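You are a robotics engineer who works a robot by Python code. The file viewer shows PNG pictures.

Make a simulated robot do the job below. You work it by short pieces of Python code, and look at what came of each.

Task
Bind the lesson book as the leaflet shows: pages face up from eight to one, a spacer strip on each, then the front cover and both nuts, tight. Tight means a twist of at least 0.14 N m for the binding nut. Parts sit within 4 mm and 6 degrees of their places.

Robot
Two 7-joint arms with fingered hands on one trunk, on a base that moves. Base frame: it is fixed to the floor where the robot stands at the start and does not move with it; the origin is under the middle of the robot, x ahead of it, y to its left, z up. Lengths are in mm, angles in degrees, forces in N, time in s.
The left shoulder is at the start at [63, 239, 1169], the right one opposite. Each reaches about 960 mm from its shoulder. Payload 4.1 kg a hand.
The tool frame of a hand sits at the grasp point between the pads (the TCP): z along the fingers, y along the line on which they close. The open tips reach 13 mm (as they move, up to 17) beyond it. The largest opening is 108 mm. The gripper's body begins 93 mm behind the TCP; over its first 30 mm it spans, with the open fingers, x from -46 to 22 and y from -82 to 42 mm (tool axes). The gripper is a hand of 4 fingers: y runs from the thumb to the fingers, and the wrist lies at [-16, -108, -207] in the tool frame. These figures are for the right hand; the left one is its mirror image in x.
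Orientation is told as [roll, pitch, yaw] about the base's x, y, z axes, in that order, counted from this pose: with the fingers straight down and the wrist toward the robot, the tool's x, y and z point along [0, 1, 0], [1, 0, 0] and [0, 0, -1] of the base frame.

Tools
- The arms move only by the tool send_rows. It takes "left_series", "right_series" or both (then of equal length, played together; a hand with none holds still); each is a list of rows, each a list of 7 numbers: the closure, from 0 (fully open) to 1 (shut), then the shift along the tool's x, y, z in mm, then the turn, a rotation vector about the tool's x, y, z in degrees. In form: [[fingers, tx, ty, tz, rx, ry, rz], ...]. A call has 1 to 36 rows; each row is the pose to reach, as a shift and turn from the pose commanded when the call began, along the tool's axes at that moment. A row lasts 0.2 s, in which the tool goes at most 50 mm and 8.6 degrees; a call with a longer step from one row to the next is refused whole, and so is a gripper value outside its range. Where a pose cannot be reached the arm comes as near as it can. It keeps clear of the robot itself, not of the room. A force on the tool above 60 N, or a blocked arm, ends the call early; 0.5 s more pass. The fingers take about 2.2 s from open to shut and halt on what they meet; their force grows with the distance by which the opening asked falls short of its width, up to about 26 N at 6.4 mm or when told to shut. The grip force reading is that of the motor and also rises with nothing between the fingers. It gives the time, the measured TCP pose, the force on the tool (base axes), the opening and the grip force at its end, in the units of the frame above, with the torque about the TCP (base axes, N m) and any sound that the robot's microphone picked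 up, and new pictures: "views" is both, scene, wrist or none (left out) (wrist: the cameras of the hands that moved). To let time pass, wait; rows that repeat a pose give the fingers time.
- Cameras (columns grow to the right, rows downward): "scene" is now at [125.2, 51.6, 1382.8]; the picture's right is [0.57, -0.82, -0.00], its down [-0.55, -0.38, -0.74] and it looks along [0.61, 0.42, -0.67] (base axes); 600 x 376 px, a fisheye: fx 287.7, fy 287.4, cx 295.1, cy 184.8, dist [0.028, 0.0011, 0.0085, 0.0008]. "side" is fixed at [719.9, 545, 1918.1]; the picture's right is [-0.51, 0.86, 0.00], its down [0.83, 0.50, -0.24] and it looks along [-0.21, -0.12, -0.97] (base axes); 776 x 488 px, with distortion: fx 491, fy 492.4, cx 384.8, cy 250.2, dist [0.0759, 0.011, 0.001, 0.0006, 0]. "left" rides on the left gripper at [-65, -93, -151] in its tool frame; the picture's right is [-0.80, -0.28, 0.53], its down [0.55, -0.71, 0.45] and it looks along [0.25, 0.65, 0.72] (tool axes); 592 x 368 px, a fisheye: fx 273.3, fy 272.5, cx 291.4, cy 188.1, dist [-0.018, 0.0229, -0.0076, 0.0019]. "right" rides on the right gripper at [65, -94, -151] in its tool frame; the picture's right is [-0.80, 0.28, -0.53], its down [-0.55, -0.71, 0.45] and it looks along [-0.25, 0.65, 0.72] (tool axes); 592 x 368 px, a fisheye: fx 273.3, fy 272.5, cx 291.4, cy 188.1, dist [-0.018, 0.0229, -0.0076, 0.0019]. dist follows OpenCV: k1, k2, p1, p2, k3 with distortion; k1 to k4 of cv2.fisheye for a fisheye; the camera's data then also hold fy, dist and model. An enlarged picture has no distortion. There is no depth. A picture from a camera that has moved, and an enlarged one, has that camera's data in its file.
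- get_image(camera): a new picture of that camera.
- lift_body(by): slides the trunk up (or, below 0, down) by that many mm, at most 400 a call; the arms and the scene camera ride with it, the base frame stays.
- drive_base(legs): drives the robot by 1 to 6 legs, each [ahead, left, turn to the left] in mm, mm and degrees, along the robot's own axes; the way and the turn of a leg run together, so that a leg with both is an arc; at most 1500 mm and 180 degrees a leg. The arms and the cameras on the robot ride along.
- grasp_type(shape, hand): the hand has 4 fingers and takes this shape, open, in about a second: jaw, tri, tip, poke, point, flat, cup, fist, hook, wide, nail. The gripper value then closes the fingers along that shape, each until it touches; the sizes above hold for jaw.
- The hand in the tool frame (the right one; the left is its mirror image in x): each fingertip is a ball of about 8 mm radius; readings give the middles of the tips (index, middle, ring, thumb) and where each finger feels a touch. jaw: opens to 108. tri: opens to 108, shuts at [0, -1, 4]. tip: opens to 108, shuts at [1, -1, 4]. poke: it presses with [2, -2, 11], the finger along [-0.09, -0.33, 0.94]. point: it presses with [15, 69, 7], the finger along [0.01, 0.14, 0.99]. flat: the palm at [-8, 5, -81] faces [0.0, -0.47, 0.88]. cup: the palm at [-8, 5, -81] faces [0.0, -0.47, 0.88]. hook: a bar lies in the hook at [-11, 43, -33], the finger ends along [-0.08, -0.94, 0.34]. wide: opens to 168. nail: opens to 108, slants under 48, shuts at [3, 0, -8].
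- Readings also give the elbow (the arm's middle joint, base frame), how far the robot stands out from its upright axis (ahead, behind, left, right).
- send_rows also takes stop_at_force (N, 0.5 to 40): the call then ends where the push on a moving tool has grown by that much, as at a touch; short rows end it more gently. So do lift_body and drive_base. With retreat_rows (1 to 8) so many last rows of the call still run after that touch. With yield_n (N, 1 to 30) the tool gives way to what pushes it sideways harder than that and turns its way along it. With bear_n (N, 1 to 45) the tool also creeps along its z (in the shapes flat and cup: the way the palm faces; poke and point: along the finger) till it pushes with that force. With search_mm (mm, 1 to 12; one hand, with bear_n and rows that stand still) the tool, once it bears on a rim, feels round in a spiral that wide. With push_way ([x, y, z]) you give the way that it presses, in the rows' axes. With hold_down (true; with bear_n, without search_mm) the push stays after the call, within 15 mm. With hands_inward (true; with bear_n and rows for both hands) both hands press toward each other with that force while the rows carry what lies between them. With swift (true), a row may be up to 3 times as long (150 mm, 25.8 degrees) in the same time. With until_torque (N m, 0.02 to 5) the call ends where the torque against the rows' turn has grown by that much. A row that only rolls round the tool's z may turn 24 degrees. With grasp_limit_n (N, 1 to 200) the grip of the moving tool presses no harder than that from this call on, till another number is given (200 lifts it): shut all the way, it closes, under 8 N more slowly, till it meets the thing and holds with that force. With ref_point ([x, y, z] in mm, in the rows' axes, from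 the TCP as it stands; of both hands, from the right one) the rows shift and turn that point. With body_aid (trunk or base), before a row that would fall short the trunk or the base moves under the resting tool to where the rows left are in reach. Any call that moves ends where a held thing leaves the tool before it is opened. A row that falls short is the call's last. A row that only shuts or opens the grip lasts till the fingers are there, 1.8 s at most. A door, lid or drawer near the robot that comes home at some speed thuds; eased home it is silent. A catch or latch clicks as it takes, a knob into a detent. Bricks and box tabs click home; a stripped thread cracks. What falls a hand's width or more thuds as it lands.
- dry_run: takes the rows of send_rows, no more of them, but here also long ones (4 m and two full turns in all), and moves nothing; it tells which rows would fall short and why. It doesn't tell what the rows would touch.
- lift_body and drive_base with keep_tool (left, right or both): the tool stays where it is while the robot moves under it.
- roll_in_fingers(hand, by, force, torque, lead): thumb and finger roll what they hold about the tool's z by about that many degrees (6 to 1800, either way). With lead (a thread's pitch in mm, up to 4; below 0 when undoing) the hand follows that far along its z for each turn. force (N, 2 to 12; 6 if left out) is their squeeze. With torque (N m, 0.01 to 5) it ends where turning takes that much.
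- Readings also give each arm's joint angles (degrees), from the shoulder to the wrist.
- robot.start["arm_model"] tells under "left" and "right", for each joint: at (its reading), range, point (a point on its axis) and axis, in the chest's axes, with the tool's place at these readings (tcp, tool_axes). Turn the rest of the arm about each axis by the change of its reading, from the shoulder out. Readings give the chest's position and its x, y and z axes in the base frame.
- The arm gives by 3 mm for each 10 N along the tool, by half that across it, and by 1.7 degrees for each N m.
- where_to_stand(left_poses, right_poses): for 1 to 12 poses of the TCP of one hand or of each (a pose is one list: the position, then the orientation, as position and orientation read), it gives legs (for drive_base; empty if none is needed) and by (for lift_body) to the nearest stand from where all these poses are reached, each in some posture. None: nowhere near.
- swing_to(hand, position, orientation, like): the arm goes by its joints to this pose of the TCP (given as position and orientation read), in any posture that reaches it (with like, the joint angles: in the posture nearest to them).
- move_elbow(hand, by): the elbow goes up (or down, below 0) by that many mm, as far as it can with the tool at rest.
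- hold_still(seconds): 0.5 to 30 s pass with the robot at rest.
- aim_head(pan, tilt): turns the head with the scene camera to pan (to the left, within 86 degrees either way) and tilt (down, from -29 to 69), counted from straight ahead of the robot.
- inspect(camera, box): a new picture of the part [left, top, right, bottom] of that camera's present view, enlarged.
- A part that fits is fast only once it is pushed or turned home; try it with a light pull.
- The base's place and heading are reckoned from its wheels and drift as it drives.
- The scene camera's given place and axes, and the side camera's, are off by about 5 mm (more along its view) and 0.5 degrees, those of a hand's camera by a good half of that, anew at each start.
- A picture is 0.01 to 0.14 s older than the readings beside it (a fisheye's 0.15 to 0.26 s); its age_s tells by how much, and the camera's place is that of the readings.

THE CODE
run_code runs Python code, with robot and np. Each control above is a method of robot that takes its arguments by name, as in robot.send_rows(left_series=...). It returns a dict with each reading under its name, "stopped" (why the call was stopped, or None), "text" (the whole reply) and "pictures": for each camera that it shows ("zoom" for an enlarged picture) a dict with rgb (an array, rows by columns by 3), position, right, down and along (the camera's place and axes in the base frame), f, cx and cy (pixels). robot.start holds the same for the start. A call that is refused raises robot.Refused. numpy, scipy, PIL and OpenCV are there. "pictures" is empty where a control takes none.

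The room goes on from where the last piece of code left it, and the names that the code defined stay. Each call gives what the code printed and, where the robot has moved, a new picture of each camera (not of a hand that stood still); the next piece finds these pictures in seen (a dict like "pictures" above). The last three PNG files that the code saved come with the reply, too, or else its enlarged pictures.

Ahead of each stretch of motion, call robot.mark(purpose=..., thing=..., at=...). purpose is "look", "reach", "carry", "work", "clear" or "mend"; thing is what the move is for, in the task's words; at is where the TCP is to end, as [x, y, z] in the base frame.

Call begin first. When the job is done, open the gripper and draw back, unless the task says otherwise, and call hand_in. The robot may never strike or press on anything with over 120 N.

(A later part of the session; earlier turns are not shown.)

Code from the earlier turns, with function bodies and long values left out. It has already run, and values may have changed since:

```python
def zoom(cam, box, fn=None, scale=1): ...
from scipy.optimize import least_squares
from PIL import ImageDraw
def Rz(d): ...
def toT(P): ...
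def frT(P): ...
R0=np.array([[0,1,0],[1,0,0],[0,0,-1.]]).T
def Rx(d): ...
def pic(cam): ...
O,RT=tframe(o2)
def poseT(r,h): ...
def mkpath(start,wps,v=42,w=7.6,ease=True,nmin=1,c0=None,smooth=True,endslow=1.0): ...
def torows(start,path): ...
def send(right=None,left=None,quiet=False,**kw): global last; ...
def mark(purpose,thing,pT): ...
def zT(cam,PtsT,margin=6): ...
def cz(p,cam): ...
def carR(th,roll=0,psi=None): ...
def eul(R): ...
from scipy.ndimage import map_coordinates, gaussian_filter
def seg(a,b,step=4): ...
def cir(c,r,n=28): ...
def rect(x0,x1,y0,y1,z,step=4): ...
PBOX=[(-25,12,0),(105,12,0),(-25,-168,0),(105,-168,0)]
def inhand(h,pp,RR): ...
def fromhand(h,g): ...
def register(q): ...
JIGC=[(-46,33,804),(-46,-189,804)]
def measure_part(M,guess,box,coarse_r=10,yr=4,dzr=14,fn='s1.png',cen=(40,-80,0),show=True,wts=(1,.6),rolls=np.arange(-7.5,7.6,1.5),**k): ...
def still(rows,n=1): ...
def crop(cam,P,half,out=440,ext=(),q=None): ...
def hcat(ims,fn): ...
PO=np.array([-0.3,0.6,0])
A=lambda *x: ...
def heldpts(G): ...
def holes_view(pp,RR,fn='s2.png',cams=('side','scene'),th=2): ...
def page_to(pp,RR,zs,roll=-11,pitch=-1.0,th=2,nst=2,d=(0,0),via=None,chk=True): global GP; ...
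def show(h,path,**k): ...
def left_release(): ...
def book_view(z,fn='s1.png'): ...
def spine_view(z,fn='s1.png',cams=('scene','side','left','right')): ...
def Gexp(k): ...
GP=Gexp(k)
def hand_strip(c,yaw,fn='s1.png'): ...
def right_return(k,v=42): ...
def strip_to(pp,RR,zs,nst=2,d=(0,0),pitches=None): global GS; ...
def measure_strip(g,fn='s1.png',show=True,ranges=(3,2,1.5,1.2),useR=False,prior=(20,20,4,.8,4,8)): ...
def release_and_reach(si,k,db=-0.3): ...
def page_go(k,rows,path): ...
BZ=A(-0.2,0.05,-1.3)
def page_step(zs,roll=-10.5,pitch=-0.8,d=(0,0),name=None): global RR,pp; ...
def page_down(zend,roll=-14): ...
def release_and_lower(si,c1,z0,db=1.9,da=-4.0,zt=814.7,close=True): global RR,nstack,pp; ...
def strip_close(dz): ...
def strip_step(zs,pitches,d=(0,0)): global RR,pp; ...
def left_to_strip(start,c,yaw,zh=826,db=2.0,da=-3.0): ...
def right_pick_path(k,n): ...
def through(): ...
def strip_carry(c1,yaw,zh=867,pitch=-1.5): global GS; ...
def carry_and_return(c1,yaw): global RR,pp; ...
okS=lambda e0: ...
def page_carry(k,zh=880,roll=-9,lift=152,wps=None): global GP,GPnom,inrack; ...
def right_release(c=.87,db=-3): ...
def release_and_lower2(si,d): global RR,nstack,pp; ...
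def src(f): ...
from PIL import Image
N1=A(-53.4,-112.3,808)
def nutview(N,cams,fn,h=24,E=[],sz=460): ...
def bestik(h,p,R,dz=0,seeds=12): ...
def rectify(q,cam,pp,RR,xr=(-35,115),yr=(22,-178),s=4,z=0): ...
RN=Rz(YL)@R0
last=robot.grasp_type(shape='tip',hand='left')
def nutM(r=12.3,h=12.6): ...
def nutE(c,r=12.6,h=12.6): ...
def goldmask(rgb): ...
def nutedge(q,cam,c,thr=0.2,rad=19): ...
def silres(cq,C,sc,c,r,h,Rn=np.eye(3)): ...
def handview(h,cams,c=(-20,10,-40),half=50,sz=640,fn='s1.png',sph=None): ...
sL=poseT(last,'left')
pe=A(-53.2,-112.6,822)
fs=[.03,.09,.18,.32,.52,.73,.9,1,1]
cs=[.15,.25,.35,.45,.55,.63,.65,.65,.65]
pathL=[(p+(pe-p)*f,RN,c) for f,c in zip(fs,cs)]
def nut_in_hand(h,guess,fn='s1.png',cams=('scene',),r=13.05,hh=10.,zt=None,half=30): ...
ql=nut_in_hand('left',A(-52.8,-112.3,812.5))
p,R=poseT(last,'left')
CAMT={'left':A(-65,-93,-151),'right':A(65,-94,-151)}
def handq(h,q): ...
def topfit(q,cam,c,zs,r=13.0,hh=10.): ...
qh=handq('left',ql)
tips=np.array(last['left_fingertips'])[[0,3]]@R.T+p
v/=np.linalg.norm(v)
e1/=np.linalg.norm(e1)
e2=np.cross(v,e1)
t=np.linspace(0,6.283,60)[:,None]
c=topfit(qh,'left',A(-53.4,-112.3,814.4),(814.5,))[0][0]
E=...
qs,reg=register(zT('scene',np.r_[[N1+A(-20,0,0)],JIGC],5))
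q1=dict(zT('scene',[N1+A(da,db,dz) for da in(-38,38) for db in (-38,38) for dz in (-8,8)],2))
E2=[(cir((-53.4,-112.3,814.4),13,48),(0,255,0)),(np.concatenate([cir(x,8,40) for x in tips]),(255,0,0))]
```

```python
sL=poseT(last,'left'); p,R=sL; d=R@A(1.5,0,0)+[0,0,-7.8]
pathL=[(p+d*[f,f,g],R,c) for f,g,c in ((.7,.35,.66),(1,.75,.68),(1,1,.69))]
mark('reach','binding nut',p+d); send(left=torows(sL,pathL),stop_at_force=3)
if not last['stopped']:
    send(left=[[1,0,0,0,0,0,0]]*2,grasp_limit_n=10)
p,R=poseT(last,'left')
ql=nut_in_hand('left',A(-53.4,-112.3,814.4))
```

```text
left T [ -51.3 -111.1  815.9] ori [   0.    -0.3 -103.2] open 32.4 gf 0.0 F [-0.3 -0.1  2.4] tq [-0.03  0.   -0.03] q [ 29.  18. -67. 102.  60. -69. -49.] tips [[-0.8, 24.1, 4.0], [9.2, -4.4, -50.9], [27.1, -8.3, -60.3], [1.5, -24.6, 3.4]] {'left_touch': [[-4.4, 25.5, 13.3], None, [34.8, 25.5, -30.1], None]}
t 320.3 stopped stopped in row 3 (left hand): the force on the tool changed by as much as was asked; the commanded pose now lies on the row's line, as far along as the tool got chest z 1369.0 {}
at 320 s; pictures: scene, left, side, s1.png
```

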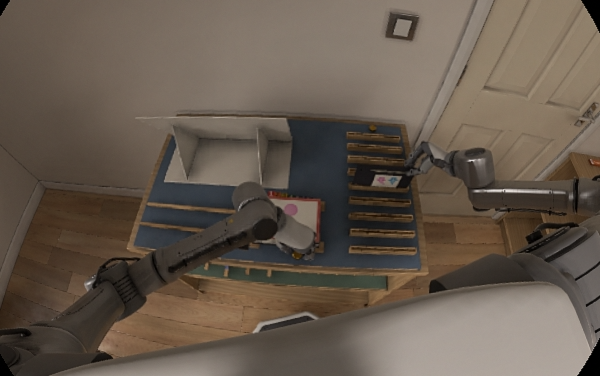

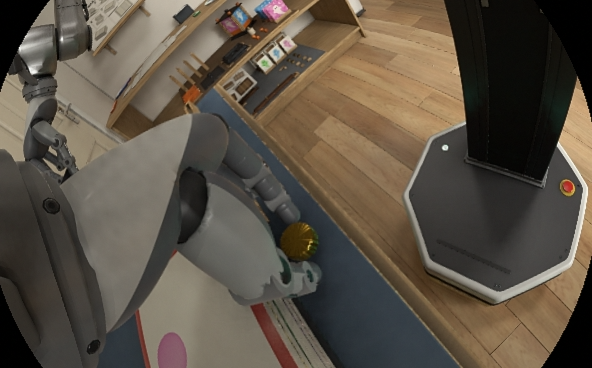

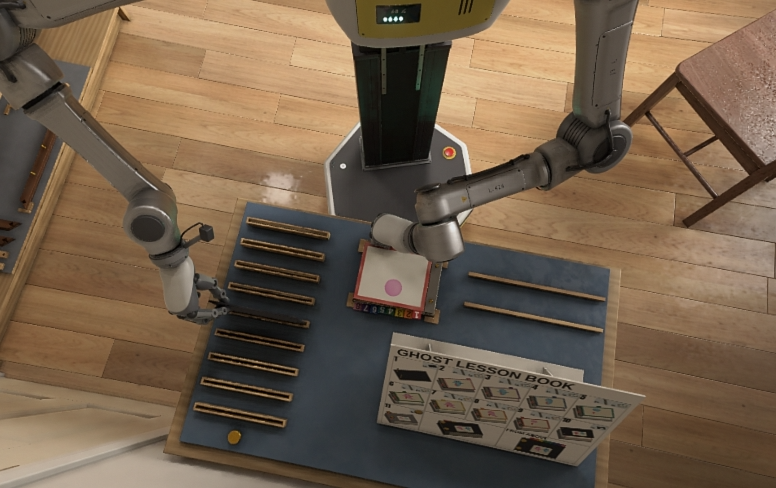

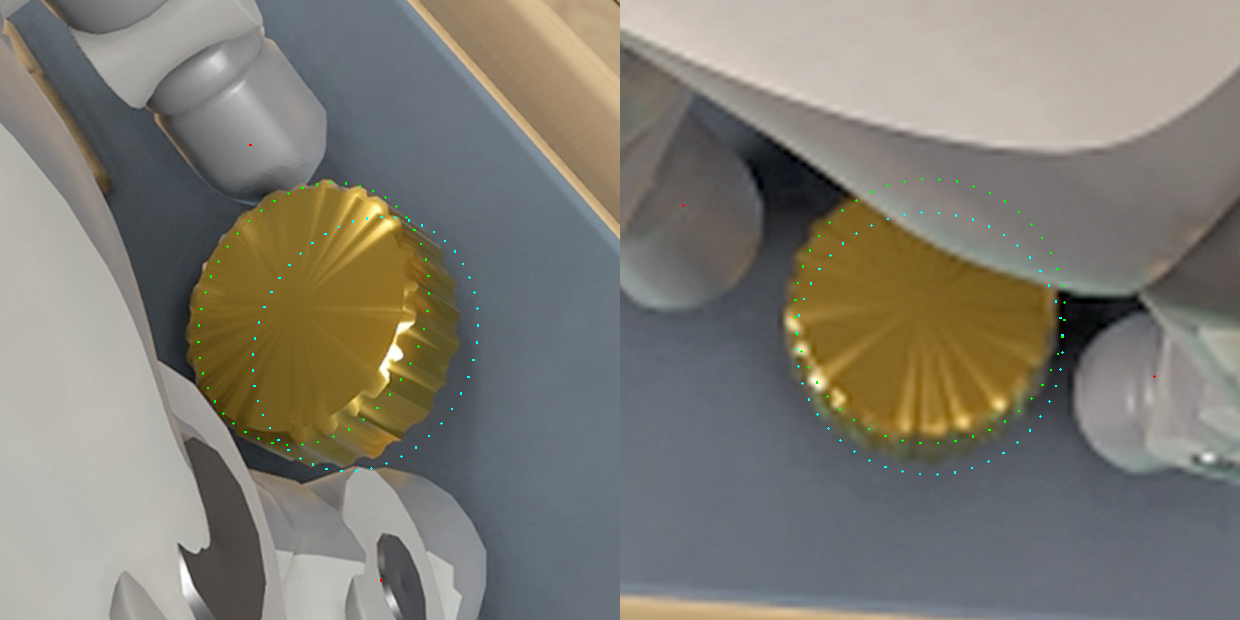

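```python
mark('reach','binding nut',p+[0,0,.4])
send(left=[[1,0,0,-0.4,0,0,0]]*2,grasp_limit_n=10)
p,R=poseT(last,'left')
ql=nut_in_hand('left',A(-53.4,-112.3,814.4))
```

```text
left T [ -51.4 -111.5  815.9] ori [   0.    -0.3 -103.2] open 20.5 gf 9.6 F [-0.6 -1.   2.4] tq [-0.08 -0.01  0.01] q [ 29.  18. -67. 102.  61. -69. -49.] tips [[0.2, 18.6, 5.9], [8.4, -4.2, -59.6], [26.6, -7.2, -66.9], [1.6, -17.9, 3.7]] {'left_touch': [[0.0, 14.0, 6.4], None, None, [-0.3, -11.5, 2.5]]}
t 322.0 stopped None chest z 1369.0 {}
at 322 s; pictures: scene, left, side, s1.png
```

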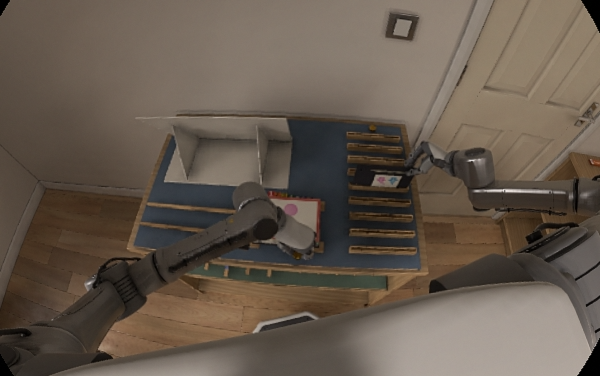

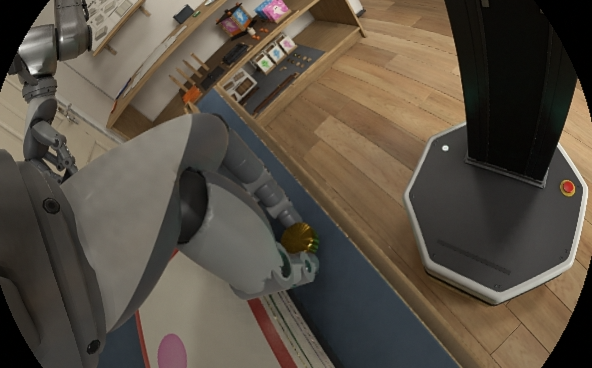

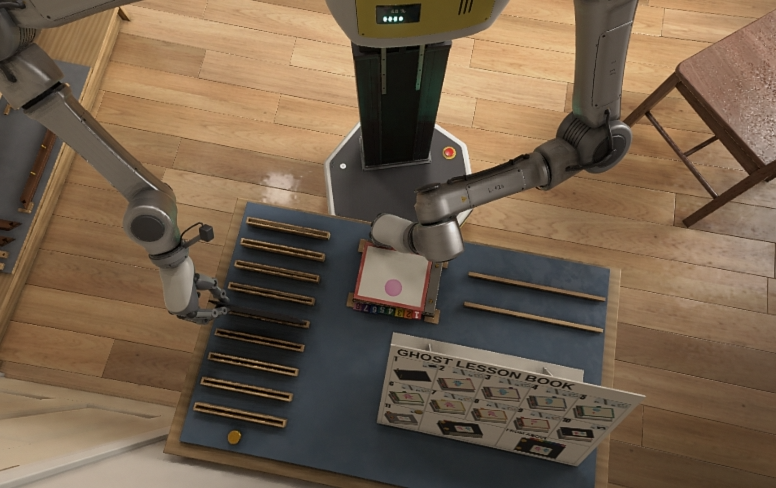

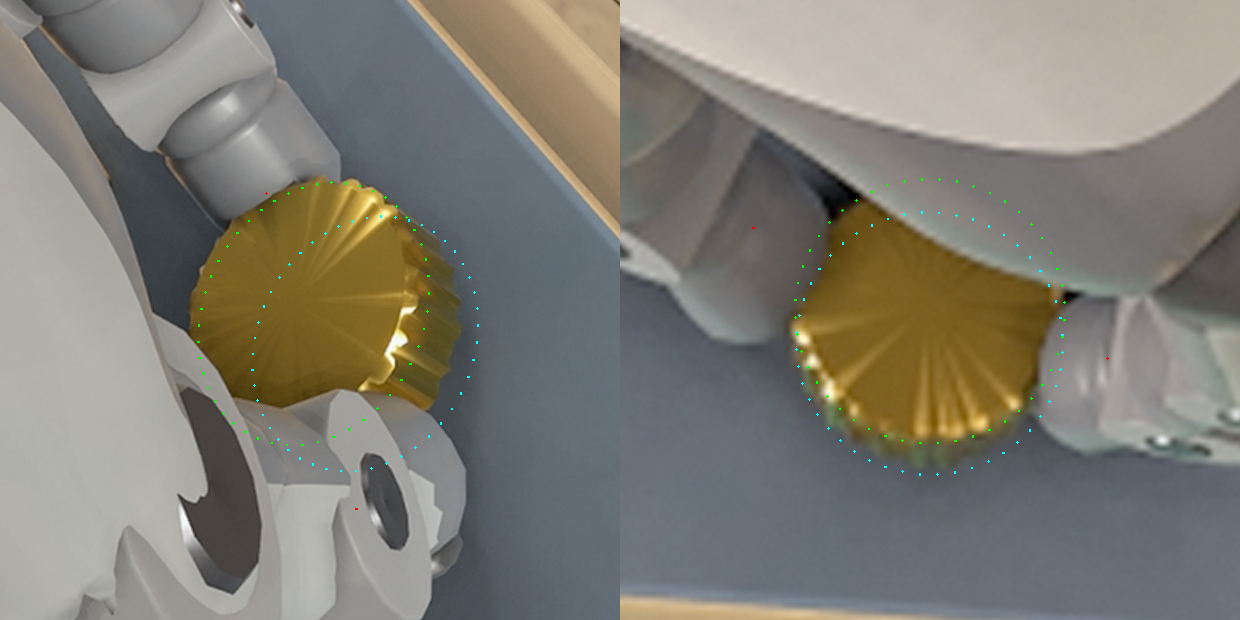

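```python
pN,RNq=poseT(last,'left'); GN=inhand('left',A(-53.3,-112.6,814.4),np.eye(3)); print('nut in tool',GN[0].round(2))
sL=(pN,RNq); RW=Rz(-82)@R0
lift=[(pN+[-.3*i,0,z],RNq,1) for i,z in enumerate((3,9,20))]
pathL=lift+mkpath(lift[-1][:2],[(A(-56,-95,868),RNq,1),(A(-52,0,884),Rz(-92)@R0,1),(A(-20,72,884),RW,1)],c0=1,v=30)
show('left',pathL)
k='C'; nstack=8
rows,path=page_carry('C',zh=878,roll=-10,wps=[(A(160,-398,985),carR(16),1),(A(120,-320,1005),carR(50,2),1),(A(96,-215,985),carR(80,6),1)])
print(len(pathL),len(rows))
```

```text
nut in tool [-1.57  1.45  1.51]
0 [ -51 -112 819] [ 30 18 -67 103 62 -68 -49] hand 1 ('stack', 1) held 99 
1 [ -52 -112 825] [ 31 19 -68 104 62 -68 -48] hand 7 ('stack', 1) held 99 
2 [ -52 -112 836] [ 32 19 -68 105 63 -68 -46] hand 10 ('stack2', 1) held 99 
3 [ -54 -107 849] [ 33 21 -68 108 63 -69 -45] hand 12 ('stack2', 1) held 99 
4 [-56 -94 869] [ 34 23 -68 112 65 -70 -43] hand 21 ('stack2', 1) held 99 
5 [-55 -67 877] [ 34 27 -66 114 66 -69 -42] hand 27 ('stack2', 1) held 99 
6 [-54 -38 882] [ 33 31 -65 117 66 -67 -40] hand 29 ('stack2', 1) held 99 
7 [-53 -10 884] [ 32 35 -63 118 66 -66 -39] hand 30 ('stack2', 1) held 99 
8 [-48 18 884] [ 31 38 -61 118 67 -64 -39] hand 28 ('stack2', 1) held 99 
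9 [-37 44 884] [ 31 41 -60 117 69 -62 -39] hand 35 ('stack2', 1) held 99 
10 [-26 62 884] [ 31 42 -58 116 70 -61 -39] hand 47 ('posts', 4) held 99 
11 [-20 72 884] [ 31 43 -58 115 71 -61 -39] hand 54 ('posts', 4) held 99 

0 [ 181 -417 936] [ 5 86 -55 112 -8 -20 124] hand 100 ('slotC', 1) held -3 slotC
1 [ 178 -415 966] [ 8 91 -57 116 -0 -21 121] hand 129 ('slotC', 1) held 26 slotC
2 [ 170 -408 977] [ 20 94 -68 121 17 -23 111] hand 140 ('slotC', 1) held 41 slotC
3 [ 161 -399 984] [ 31 95 -76 124 36 -25 100] hand 146 ('slotC', 1) held 48 slot8
4 [ 153 -388 990] [ 39 95 -79 125 53 -30 89] hand 153 ('slotC', 1) held 57 slot8
5 [ 145 -375 996] [ 45 93 -80 125 68 -36 82] hand 158 ('slot8', 1) held 68 slot3
6 [ 137 -360 1000] [ 48 91 -79 124 79 -42 77] hand 162 ('slot8', 1) held 67 stack2
7 [ 129 -343 1003] [ 51 88 -78 122 88 -49 75] hand 165 ('slot8', 1) held 67 stack2
8 [ 122 -326 1005] [ 52 84 -77 119 95 -54 74] hand 167 ('slot8', 4) held 71 stack2
9 [ 116 -307 1004] [ 54 80 -76 115 101 -60 73] hand 163 ('slotC', 6) held 79 stack2
10 [ 110 -287 1002] [ 54 76 -76 111 107 -65 74] hand 157 ('slot8', 6) held 86 stack2
11 [ 105 -266 998] [ 55 71 -75 106 111 -70 74] hand 148 ('slot8', 6) held 91 stack2
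12 [ 100 -241 992] [ 55 65 -75 100 115 -75 75] hand 139 ('slot8', 6) held 96 stack2
13 [ 96 -212 984] [ 55 59 -74 94 119 -79 77] hand 121 ('stack2', 3) held 87 strut
14 [ 93 -178 968] [ 55 53 -74 87 121 -82 79] hand 87 ('leaf', 19) held 64 strut
15 [ 91 -149 945] [ 54 46 -73 79 121 -85 79] hand 56 ('leaf', 19) held 53 strut
16 [ 90 -140 918] [ 53 42 -73 74 120 -85 77] hand 34 ('stack2', 6) held 30 posts
17 [ 90 -139 903] [ 52 40 -72 71 118 -86 76] hand 19 ('stack2', 6) held 16 posts

every row is in reach

12 18
at 322 s; pictures: scene, side
```

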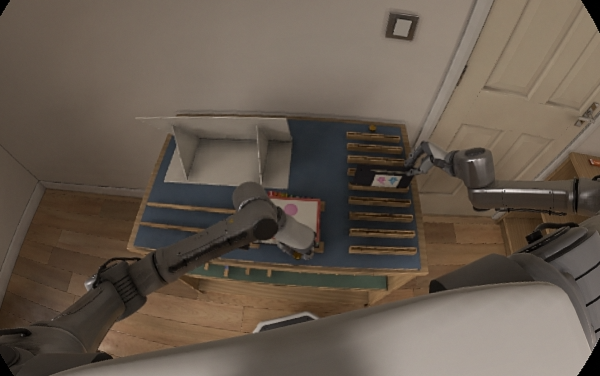

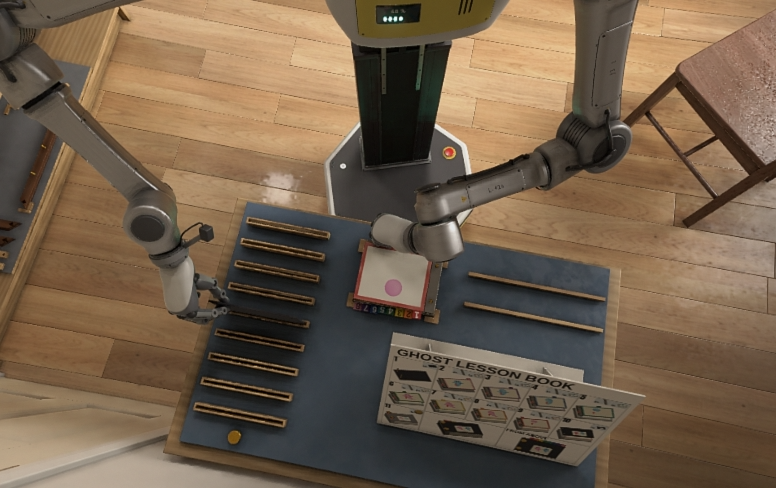

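```python
mark('carry','front cover',path[-1][0])
send(right=still(rows,2),left=torows(sL,pathL))
g=fromhand('right',GP); print('guess',g[0].round(1),eul(g[1]).round(1))
MCOV=np.r_[seg((60.5,-49.3,0),(60.5,-129.7,0),3),seg((2,-49.3,0),(60.5,-49.3,0),3),seg((2,-129.7,0),(60.5,-129.7,0),3),cir((0,0,0),4,20),cir((80,0,0),4,20),seg((-25,12,0),(105,12,0)),seg((-25,12,0),(-25,-168,0),8),seg((105,12,0),(105,-110,0),8),seg((-25,-168,0),(60,-168,0),8)]
Rm=g[1]@Rx(-4); c=g[0]+g[1]@A(90,-140,0); g2=(c-Rm@A(90,-140,0),Rm)
pp,RR=measure_part(MCOV,g2,PBOX,10,4,dzr=16); pp,RR=measure_part(MCOV,(pp,RR),PBOX,0,0,dzr=5,rolls=np.arange(-3,3.1,.75))
```

```text
left T [-19.5  70.5 884.1] ori [ -0.2   0.2 -82. ] open 20.1 gf 9.7 F [-0.3  0.2 -0.2] tq [ 0.01 -0.03  0.03] q [ 26.  38. -51. 115.  67. -68. -41.] tips [[0.2, 18.6, 5.9], [9.7, -2.7, -62.7], [26.8, -4.3, -70.8], [1.6, -17.9, 3.7]] {'left_touch': [[0.5, 12.4, 4.7], None, None, [0.0, -12.7, 2.6]]}
right T [  87.5 -137.2  902.1] ori [-72.4  80.6 -95.4] open 0.0 gf 14.7 F [-0.3  0.4 -1. ] tq [-0.05  0.02  0.03] q [ 58.  41. -86.  71. 128. -79.  71.] tips [[9.8, 6.3, 5.7], [-9.2, 5.2, 3.6], [-27.2, -4.3, -71.3], [0.9, -9.2, 3.2]] {'right_touch': [[9.8, 1.6, 4.9], [-9.4, 0.7, 3.4], None, [1.2, -2.4, 1.9]]}
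t 326.6 stopped None chest z 1371.6 {}
guess [ -2.4  -0.2 876.9] [-10.   -1.    0.1]
part [ -7.74  -1.03 877.14] [-12.02   1.29   2.51] far hole [ 72.16   2.48 875.34] (0.11, 0.87) reg [[0.28, 0.83], [0.73, 0.68]]
part [ -7.72  -0.99 876.99] [-12.04   1.27   2.51] far hole [ 72.19   2.52 875.22] (0.11, 0.88) reg [[0.27, 0.83], [0.68, 0.66]]
at 327 s; pictures: scene, right, left, side, s1.png
```

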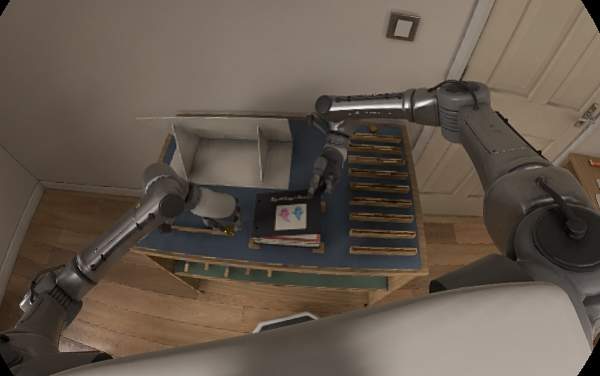

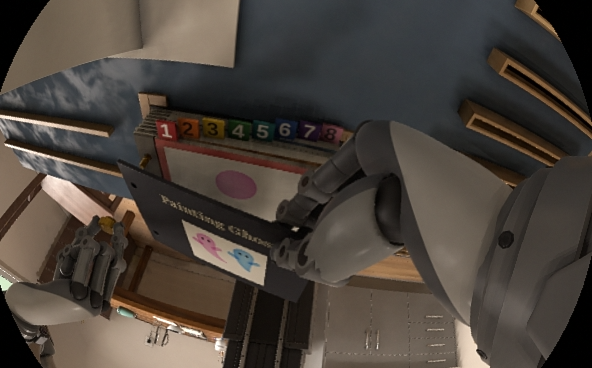

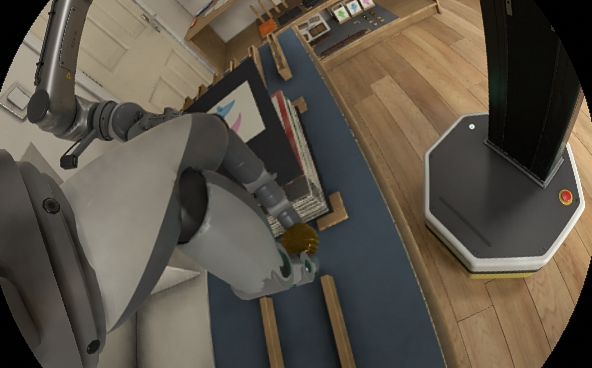

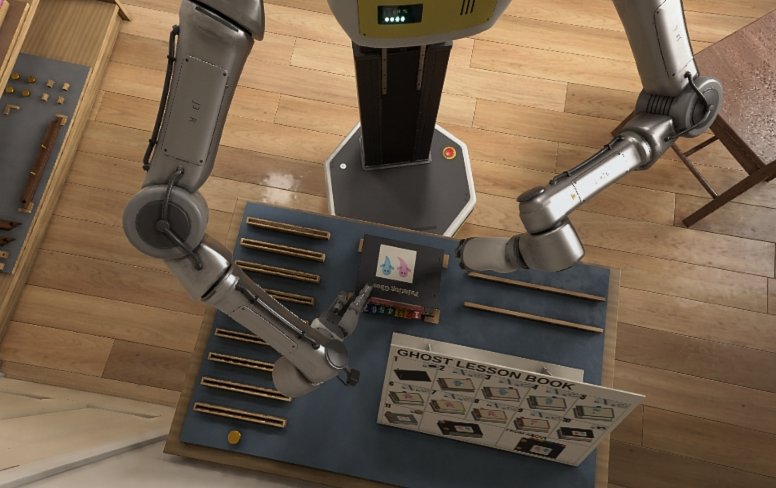

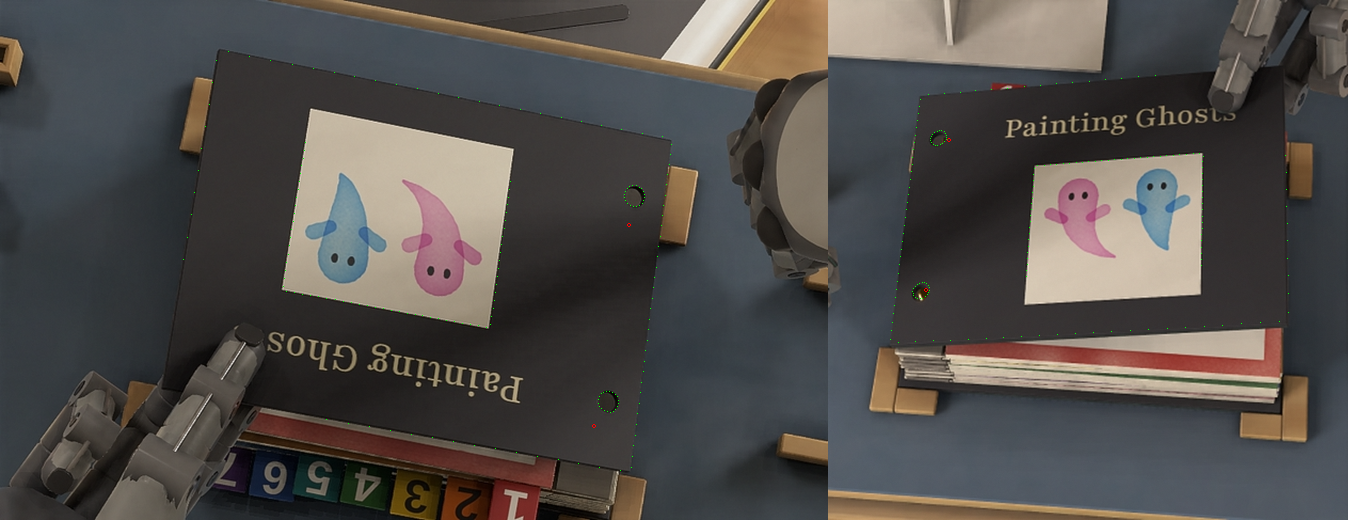

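```python
qd=zT('side',np.array(PBOX,float)@RR.T+pp,9)
im=Image.fromarray((255*(rectify(qd,'side',pp,RR)/255.)**.6).astype(np.uint8)); g=np.array(im).astype(float).mean(2)
row=g[(115-52)*4-8:(115-52)*4+8].mean(0); dg=np.gradient(gaussian_filter(row,1.5)); print(' label y edges',22-(150+dg[150:350].argmax())/4,22-(500+dg[500:700].argmin())/4, 'outline',22-(20+np.abs(dg[20:60]).argmax())/4,22-(740+np.abs(dg[740:780]).argmax())/4)
col=g[:,(22+51)*4:(22+54)*4].mean(1); dg=np.gradient(gaussian_filter(col,1.5)); print(' label x',115-(190+dg[190:300].argmax())/4,115-(400+dg[400:540].argmin())/4,'outline',115-(20+np.abs(dg[20:60]).argmax())/4,115-(540+np.abs(dg[540:580]).argmax())/4)
d=ImageDraw.Draw(im)
for x,y in MCOV[:,:2]: d.point(((22-y)*4,(115-x)*4),fill=(0,255,0))
im.save('s1.png')
cN,_=fromhand('left',GN); print(cN)
nutview(cN-[0,0,5],('right','left','scene'),'s2.png',h=28,E=nutE(cN,13,10))
```

```text
label y edges -49.75 -130.0 outline 12.0 -167.5
 label x 60.75 -9.25 outline 105.25 -25.0
[-20.82  68.89 882.59]
at 327 s; pictures: s1.png, s2.png
```

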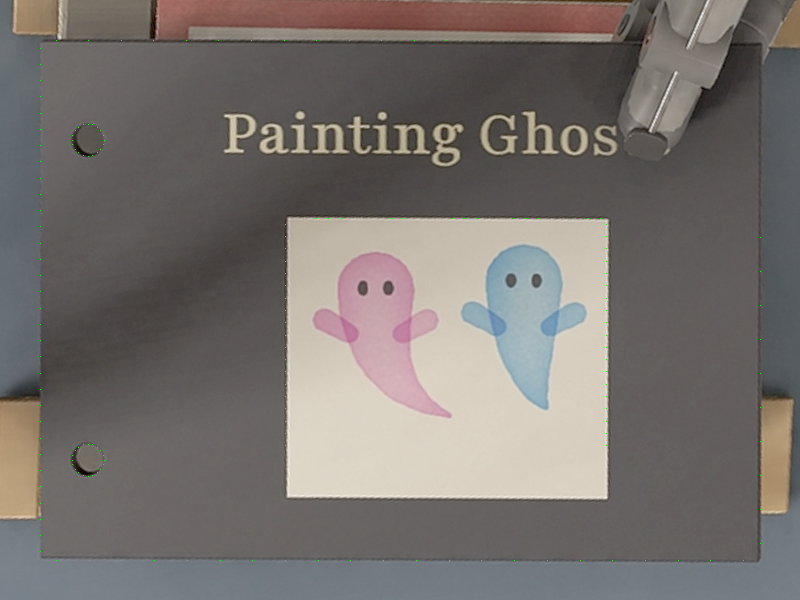

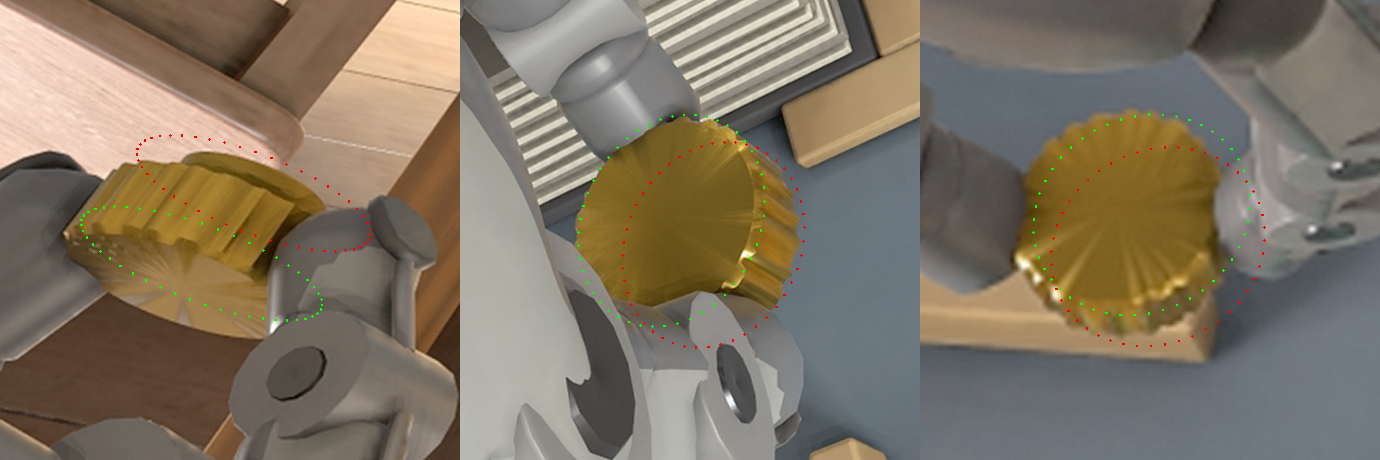

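```python
MCOV=np.r_[rect(-9.25,60.75,-130,-49.75,0,3),cir((0,0,0),4,20),cir((80,0,0),4,20),seg((-25,12,0),(105,12,0)),seg((-25,12,0),(-25,-168,0),8),seg((105,12,0),(105,-110,0),8)]
pp,RR=measure_part(MCOV,(pp,RR),PBOX,0,0,dzr=3,rolls=np.arange(-1.5,1.6,.75),show=False)
def cover_step(zs,roll,pitch=-.3,d=(0,0),**kw):
    global pp,RR
    rows,path=page_to(pp+BZ,RR,zs,roll=roll,pitch=pitch,chk=False,d=d,th=4); show('right',path[-1:]); print(np.round(rows[:len(zs)],1))
    mark('carry','front cover',path[-1][0]); send(right=rows,**kw)
    g=fromhand('right',GP)
    pp,RR=measure_part(MCOV,(g[0]-BZ,g[1]),PBOX,4,2,dzr=6,rolls=np.arange(-3,3.1,.75),show=False)
    holes_view(pp+BZ,RR,cams=('side','right'))
cover_step([871,867.5,866],roll=-11.5,pitch=-.3,d=(-1,-.4))
```

```text
part [ -7.79  -0.78 875.88] [-12.18   0.69   2.45] far hole [ 72.13   2.64 874.91] (0.1, 0.95) reg [[0.26, 0.83], [0.68, 0.66]]
0 [ 88 -140 893] [ 55 42 -82 72 126 -78 73] hand 9 ('stack2', 6) held 99 

[[ 1.  -2.   4.1 -1.2 -0.2  2.6 -0.9]
 [ 1.  -1.5  7.6 -1.  -0.2  2.6 -0.9]
 [ 1.  -1.2  9.1 -1.  -0.2  2.6 -0.9]]
right T [  90.9 -141.9  893.8] ori [-65.1  81.3 -90.7] open 0.0 gf 15.0 F [-0.3  0.7 -0.8] tq [-0.06 -0.01 -0.01] q [ 57.  42. -86.  72. 128. -76.  72.] tips [[11.1, 4.8, 4.9], [-9.6, 5.0, 3.7], [-27.2, -4.3, -71.3], [0.5, -9.1, 1.8]] {'right_touch': [[10.9, -0.1, 4.5], [-10.0, -0.1, 4.1], None, [0.9, -4.0, 2.6]]}
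t 328.1 stopped None chest z 1371.6 {}
part [  2.85   3.19 870.57] [-9.68 -0.93 -1.27] far hole [ 82.82   1.42 871.86] (0.09, 0.96) reg [[0.36, 1.03], [0.8, 0.89]]
at 328 s; pictures: scene, right, side, s2.png
```

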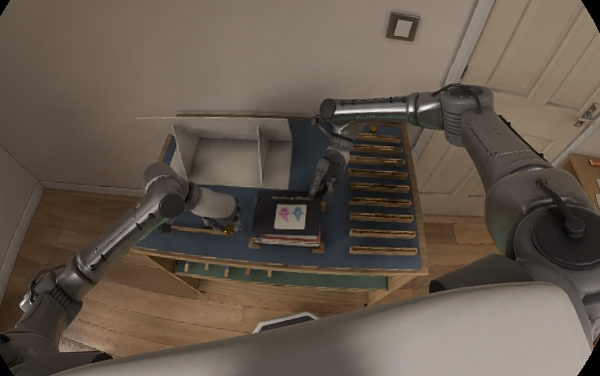

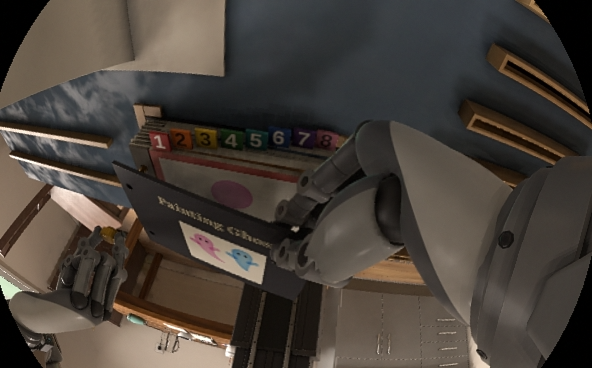

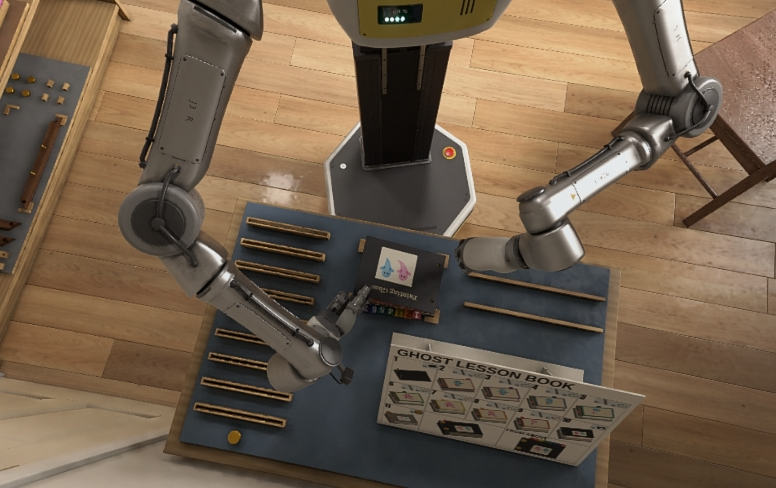

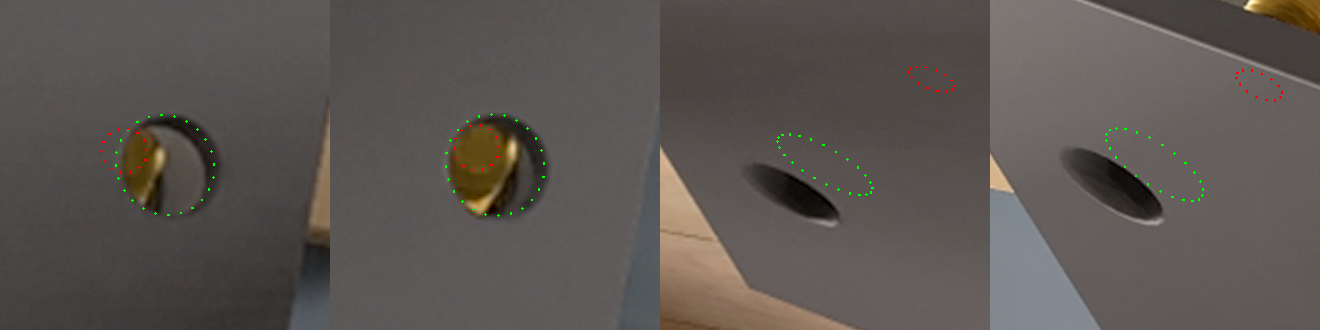

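```python
cover_step([866.5,864.5],roll=-10.8,pitch=-.4,d=(0.2,0))
```

```text
0 [ 92 -142 891] [ 56 41 -83 69 125 -80 72] hand 10 ('stack2', 6) held 99 

[[ 1.   0.6  0.8 -0.4 -0.2 -1.3  1.2]
 [ 1.   0.8  2.8 -0.3 -0.2 -1.3  1.2]]
right T [  91.6 -140.2  890.7] ori [-67.6  80.1 -91.6] open 0.0 gf 15.0 F [ 0.2 -0.1 -0.9] tq [-0.04 -0.01  0.04] q [ 58.  41. -86.  70. 128. -78.  71.] tips [[11.1, 4.8, 4.9], [-9.6, 5.0, 3.7], [-27.2, -4.3, -71.3], [1.2, -9.9, 2.0]] {'right_touch': [[11.2, 0.0, 4.7], [-9.9, 0.3, 4.4], None, [1.3, -3.9, 2.1]]}
t 329.4 stopped None chest z 1371.6 {}
part [  0.32   0.76 865.4 ] [-11.09  -0.54   0.19] far hole [ 80.32   1.03 866.15] (0.09, 0.94) reg [[0.33, 0.91], [0.77, 0.74]]
at 329 s; pictures: scene, side, s2.png
```

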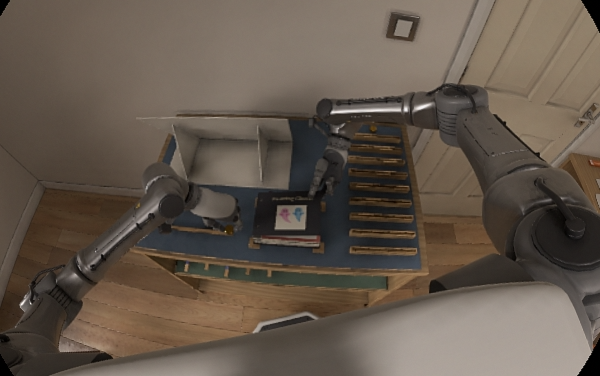

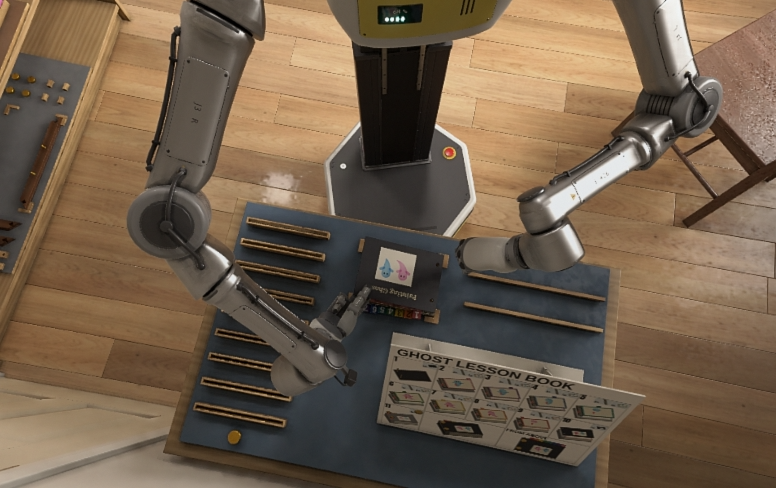

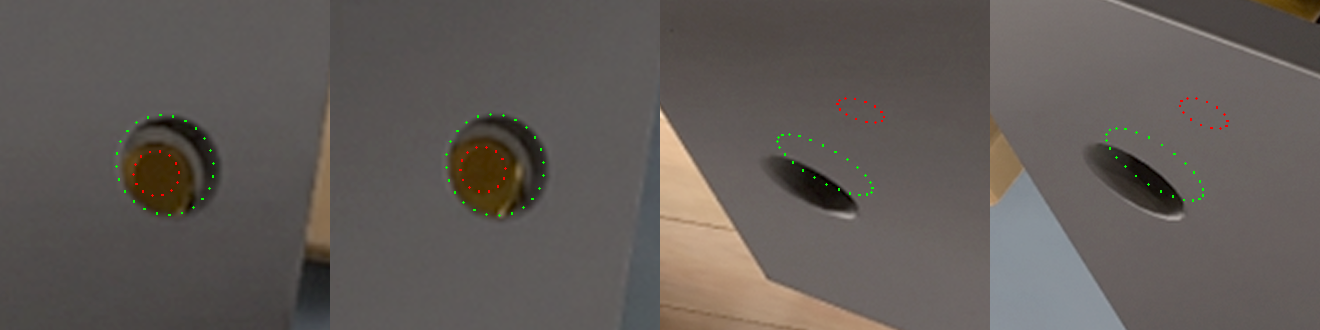

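```python
cover_step([862,859.5,857,855],roll=[-11.2,-11.9,-12.7,-13.4],pitch=-.2,d=(0.2,0.1)); print(through())
```

```text
0 [ 91 -139 887] [ 56 40 -84 69 125 -80 74] hand 7 ('stack2', 6) held 99 

[[ 1.   0.2  2.3  0.7  0.3  0.1  0.2]
 [ 1.   0.6  3.   0.9  0.   0.1  0.9]
 [ 1.   1.1  3.5  1.1 -0.3  0.1  1.6]
 [ 1.   1.5  3.7  1.3 -0.6  0.2  2.3]]
right T [  90.8 -139.8  885.9] ori [-69.3  78.1 -94. ] open 0.0 gf 15.3 F [ 0.4  0.2 -0.3] tq [-0.03 -0.01  0.04] q [ 58.  40. -86.  69. 127. -78.  73.] tips [[9.7, 5.4, 4.8], [-9.6, 5.0, 3.7], [-27.2, -4.3, -71.3], [1.2, -9.9, 2.0]] {'right_touch': [[11.5, 0.2, 4.8], [-10.2, -0.2, 4.1], None, [0.9, -3.6, 2.3]]}
t 331.1 stopped None chest z 1371.6 {}
part [  0.85   1.17 857.63] [-12.99  -0.09  -0.28] far hole [ 80.85   0.79 857.76] (0.09, 0.95) reg [[0.36, 0.84], [0.8, 0.7]]
True
at 331 s; pictures: scene, right, side, s2.png
```

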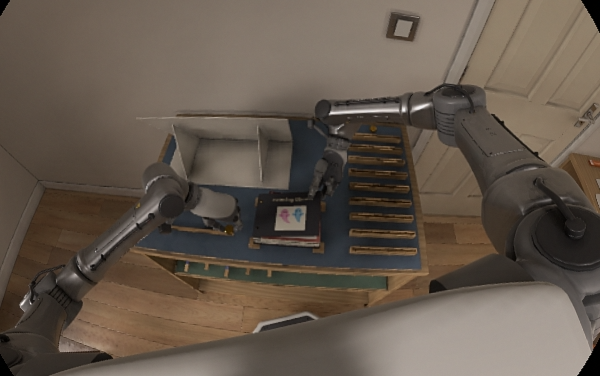

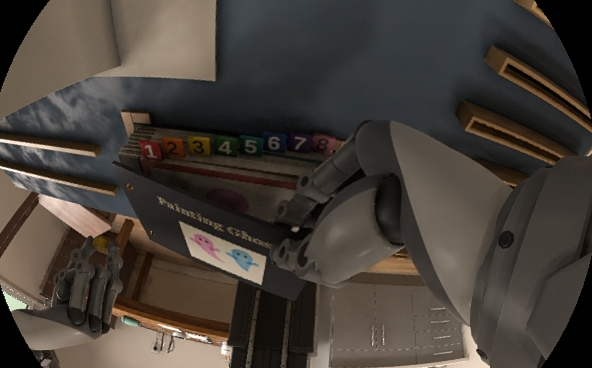

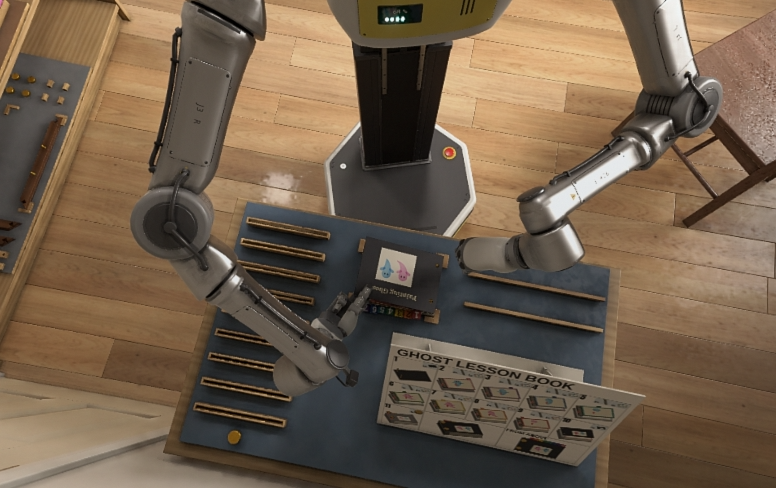

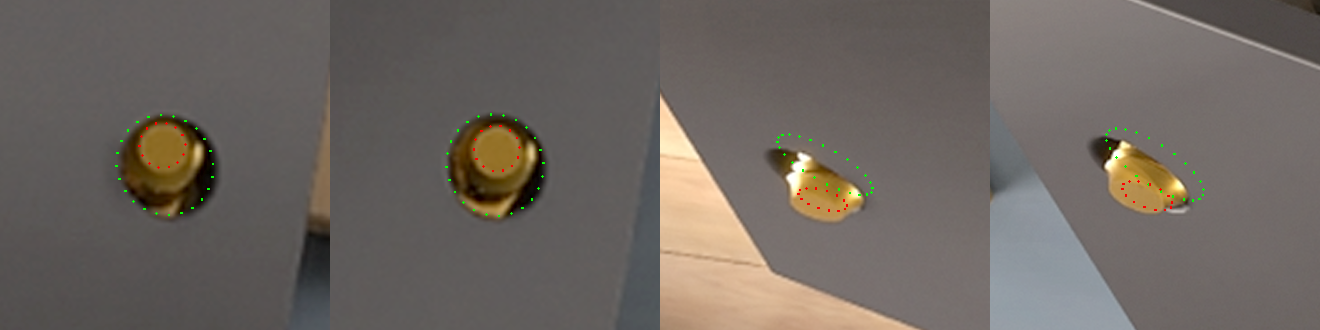

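```python
sR=poseT(last,'right'); p,R=sR; c=.885
relR=[(p+[-.4,0,.3],R,c+.02),(p+[3,0,1.2],R,c),(p+[14,-1,1.5],R,c),(p+[30,-2,2],R,c-.01),(p+[46,-3,4],R,.85),(p+[54,-3,9],R,.85)]
mark('clear','front cover',relR[-1][0]); send(right=torows(sR,relR))
nstack=9
pp,RR=measure_part(MCOV,(A(0,0.6,850.2),np.eye(3)),PBOX,4,2,dzr=4,rolls=np.arange(-3,3.1,.75),fn='s1.png')
holes_view(pp,RR,cams=('side','right'))
```

```text
right T [ 144.  -142.5  896. ] ori [-69.5  77.5 -94. ] open 14.9 gf 0.0 F [-0.7 -0.4 -0.2] tq [-0.01  0.   -0.01] q [ 59.  34. -83.  52. 127. -88.  67.] tips [[9.2, 16.0, 4.7], [-8.2, 14.9, 3.7], [-26.6, -6.7, -60.3], [0.0, -16.6, 3.2]] {}
t 333.6 stopped None chest z 1371.6 {}
part [  0.71   0.64 850.28] [ 0.34  0.21 -0.08] far hole [ 80.71   0.53 849.99] (0.11, 0.85) reg [[0.31, 0.84], [0.7, 0.71]]
at 334 s; pictures: scene, right, side, s1.png, s2.png
```

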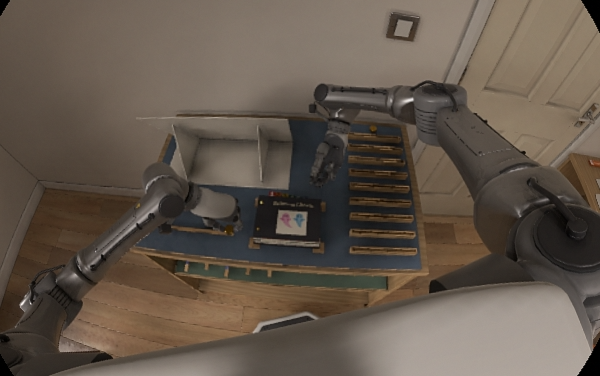

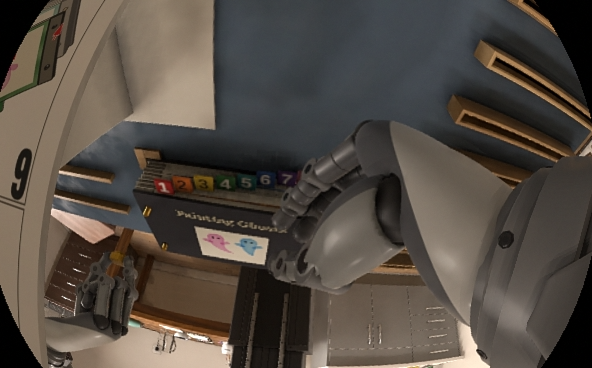

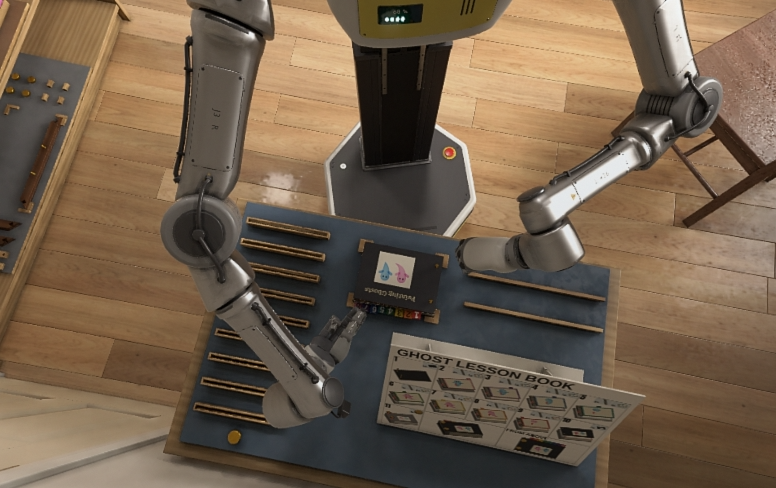

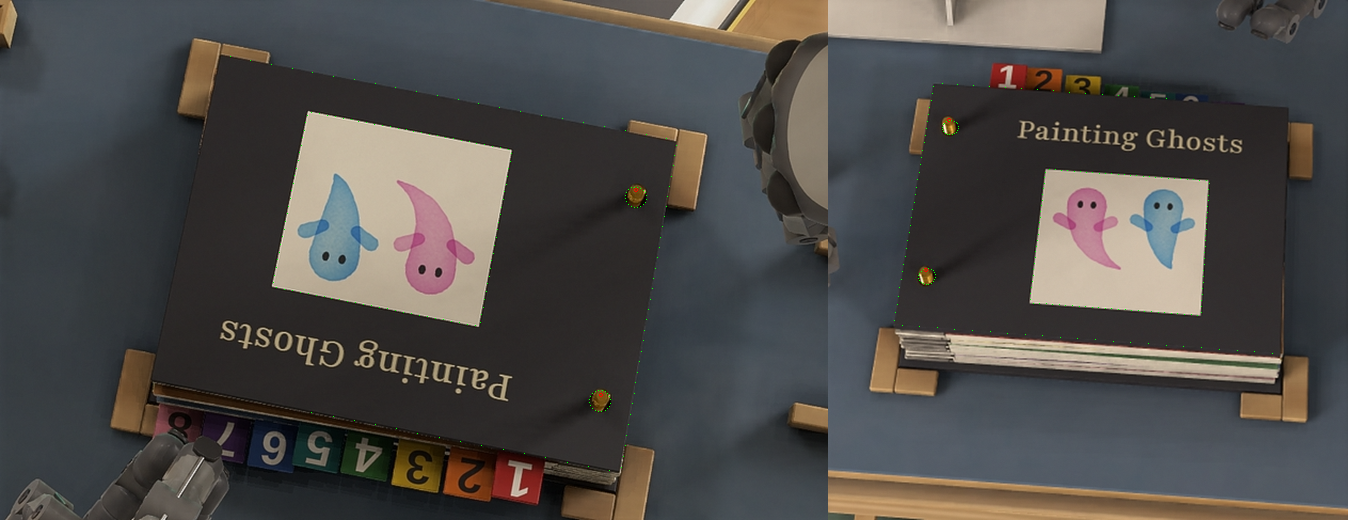

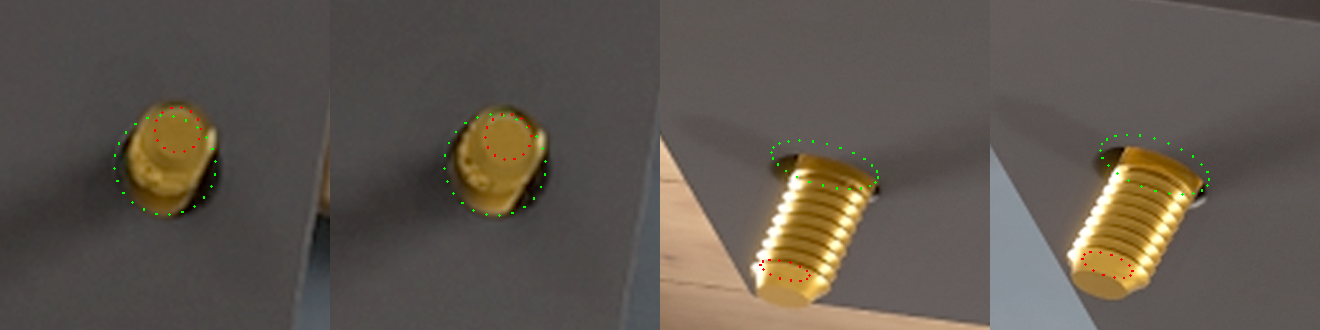

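```python
sL=poseT(last,'left'); p,R=sL
GN=(A(-0.8,0.4,1.2),GN[1]); cN=p+R@GN[0]
RW=Rz(-82)@R0
pe=A(PO[0],PO[1],875.5)-RW@GN[0]
pathL=mkpath(sL,[(A(pe[0]-4,28,883),RW,1),(pe,RW,1)],c0=1,v=20,endslow=.6)
mark('carry','binding nut',pe); send(left=still(torows(sL,pathL),2))
p,R=poseT(last,'left'); cN=p+R@GN[0]; print(cN)
def nutE2(c,Rn=np.eye(3)):
    return [(cir((0,0,0),13,48)[:,:3]@Rn.T+c,(0,255,0)),(cir((0,0,-8.5),13,48)[:,:3]@Rn.T+c,(0,255,255)),(cir((0,0,-12.5),8.5,36)[:,:3]@Rn.T+c,(255,0,255)),(np.r_[cir((0,0,858.8),1.8,14),cir((80,0,858.8),1.8,14),cir((0,0,850.2),3,18),cir((80,0,850.2),3,18)][:,:3]+[PO[0],PO[1],0],(255,0,0))]
nutview(cN-[0,0,9],('right','left'),'s1.png',h=24,E=nutE2(cN),sz=700)
nutview(cN-[0,0,9],('scene','side'),'s2.png',h=24,E=nutE2(cN),sz=600)
```

```text
left T [ -1.1   0.4 876.5] ori [  0.3   0.2 -81.9] open 18.8 gf 10.4 F [-0.  -0.3 -0.4] tq [0.01 0.02 0.01] q [ 28.  30. -55. 112.  60. -68. -35.] tips [[0.2, 18.6, 5.9], [9.7, -2.7, -62.7], [26.8, -4.3, -70.8], [1.6, -17.9, 3.7]] {'left_touch': [[0.1, 12.9, 4.6], None, None, [-0.3, -12.1, 2.8]]}
t 335.5 stopped None chest z 1371.6 {}
[ -1.87  -0.12 875.29]
at 335 s; pictures: scene, left, side, s1.png, s2.png
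```

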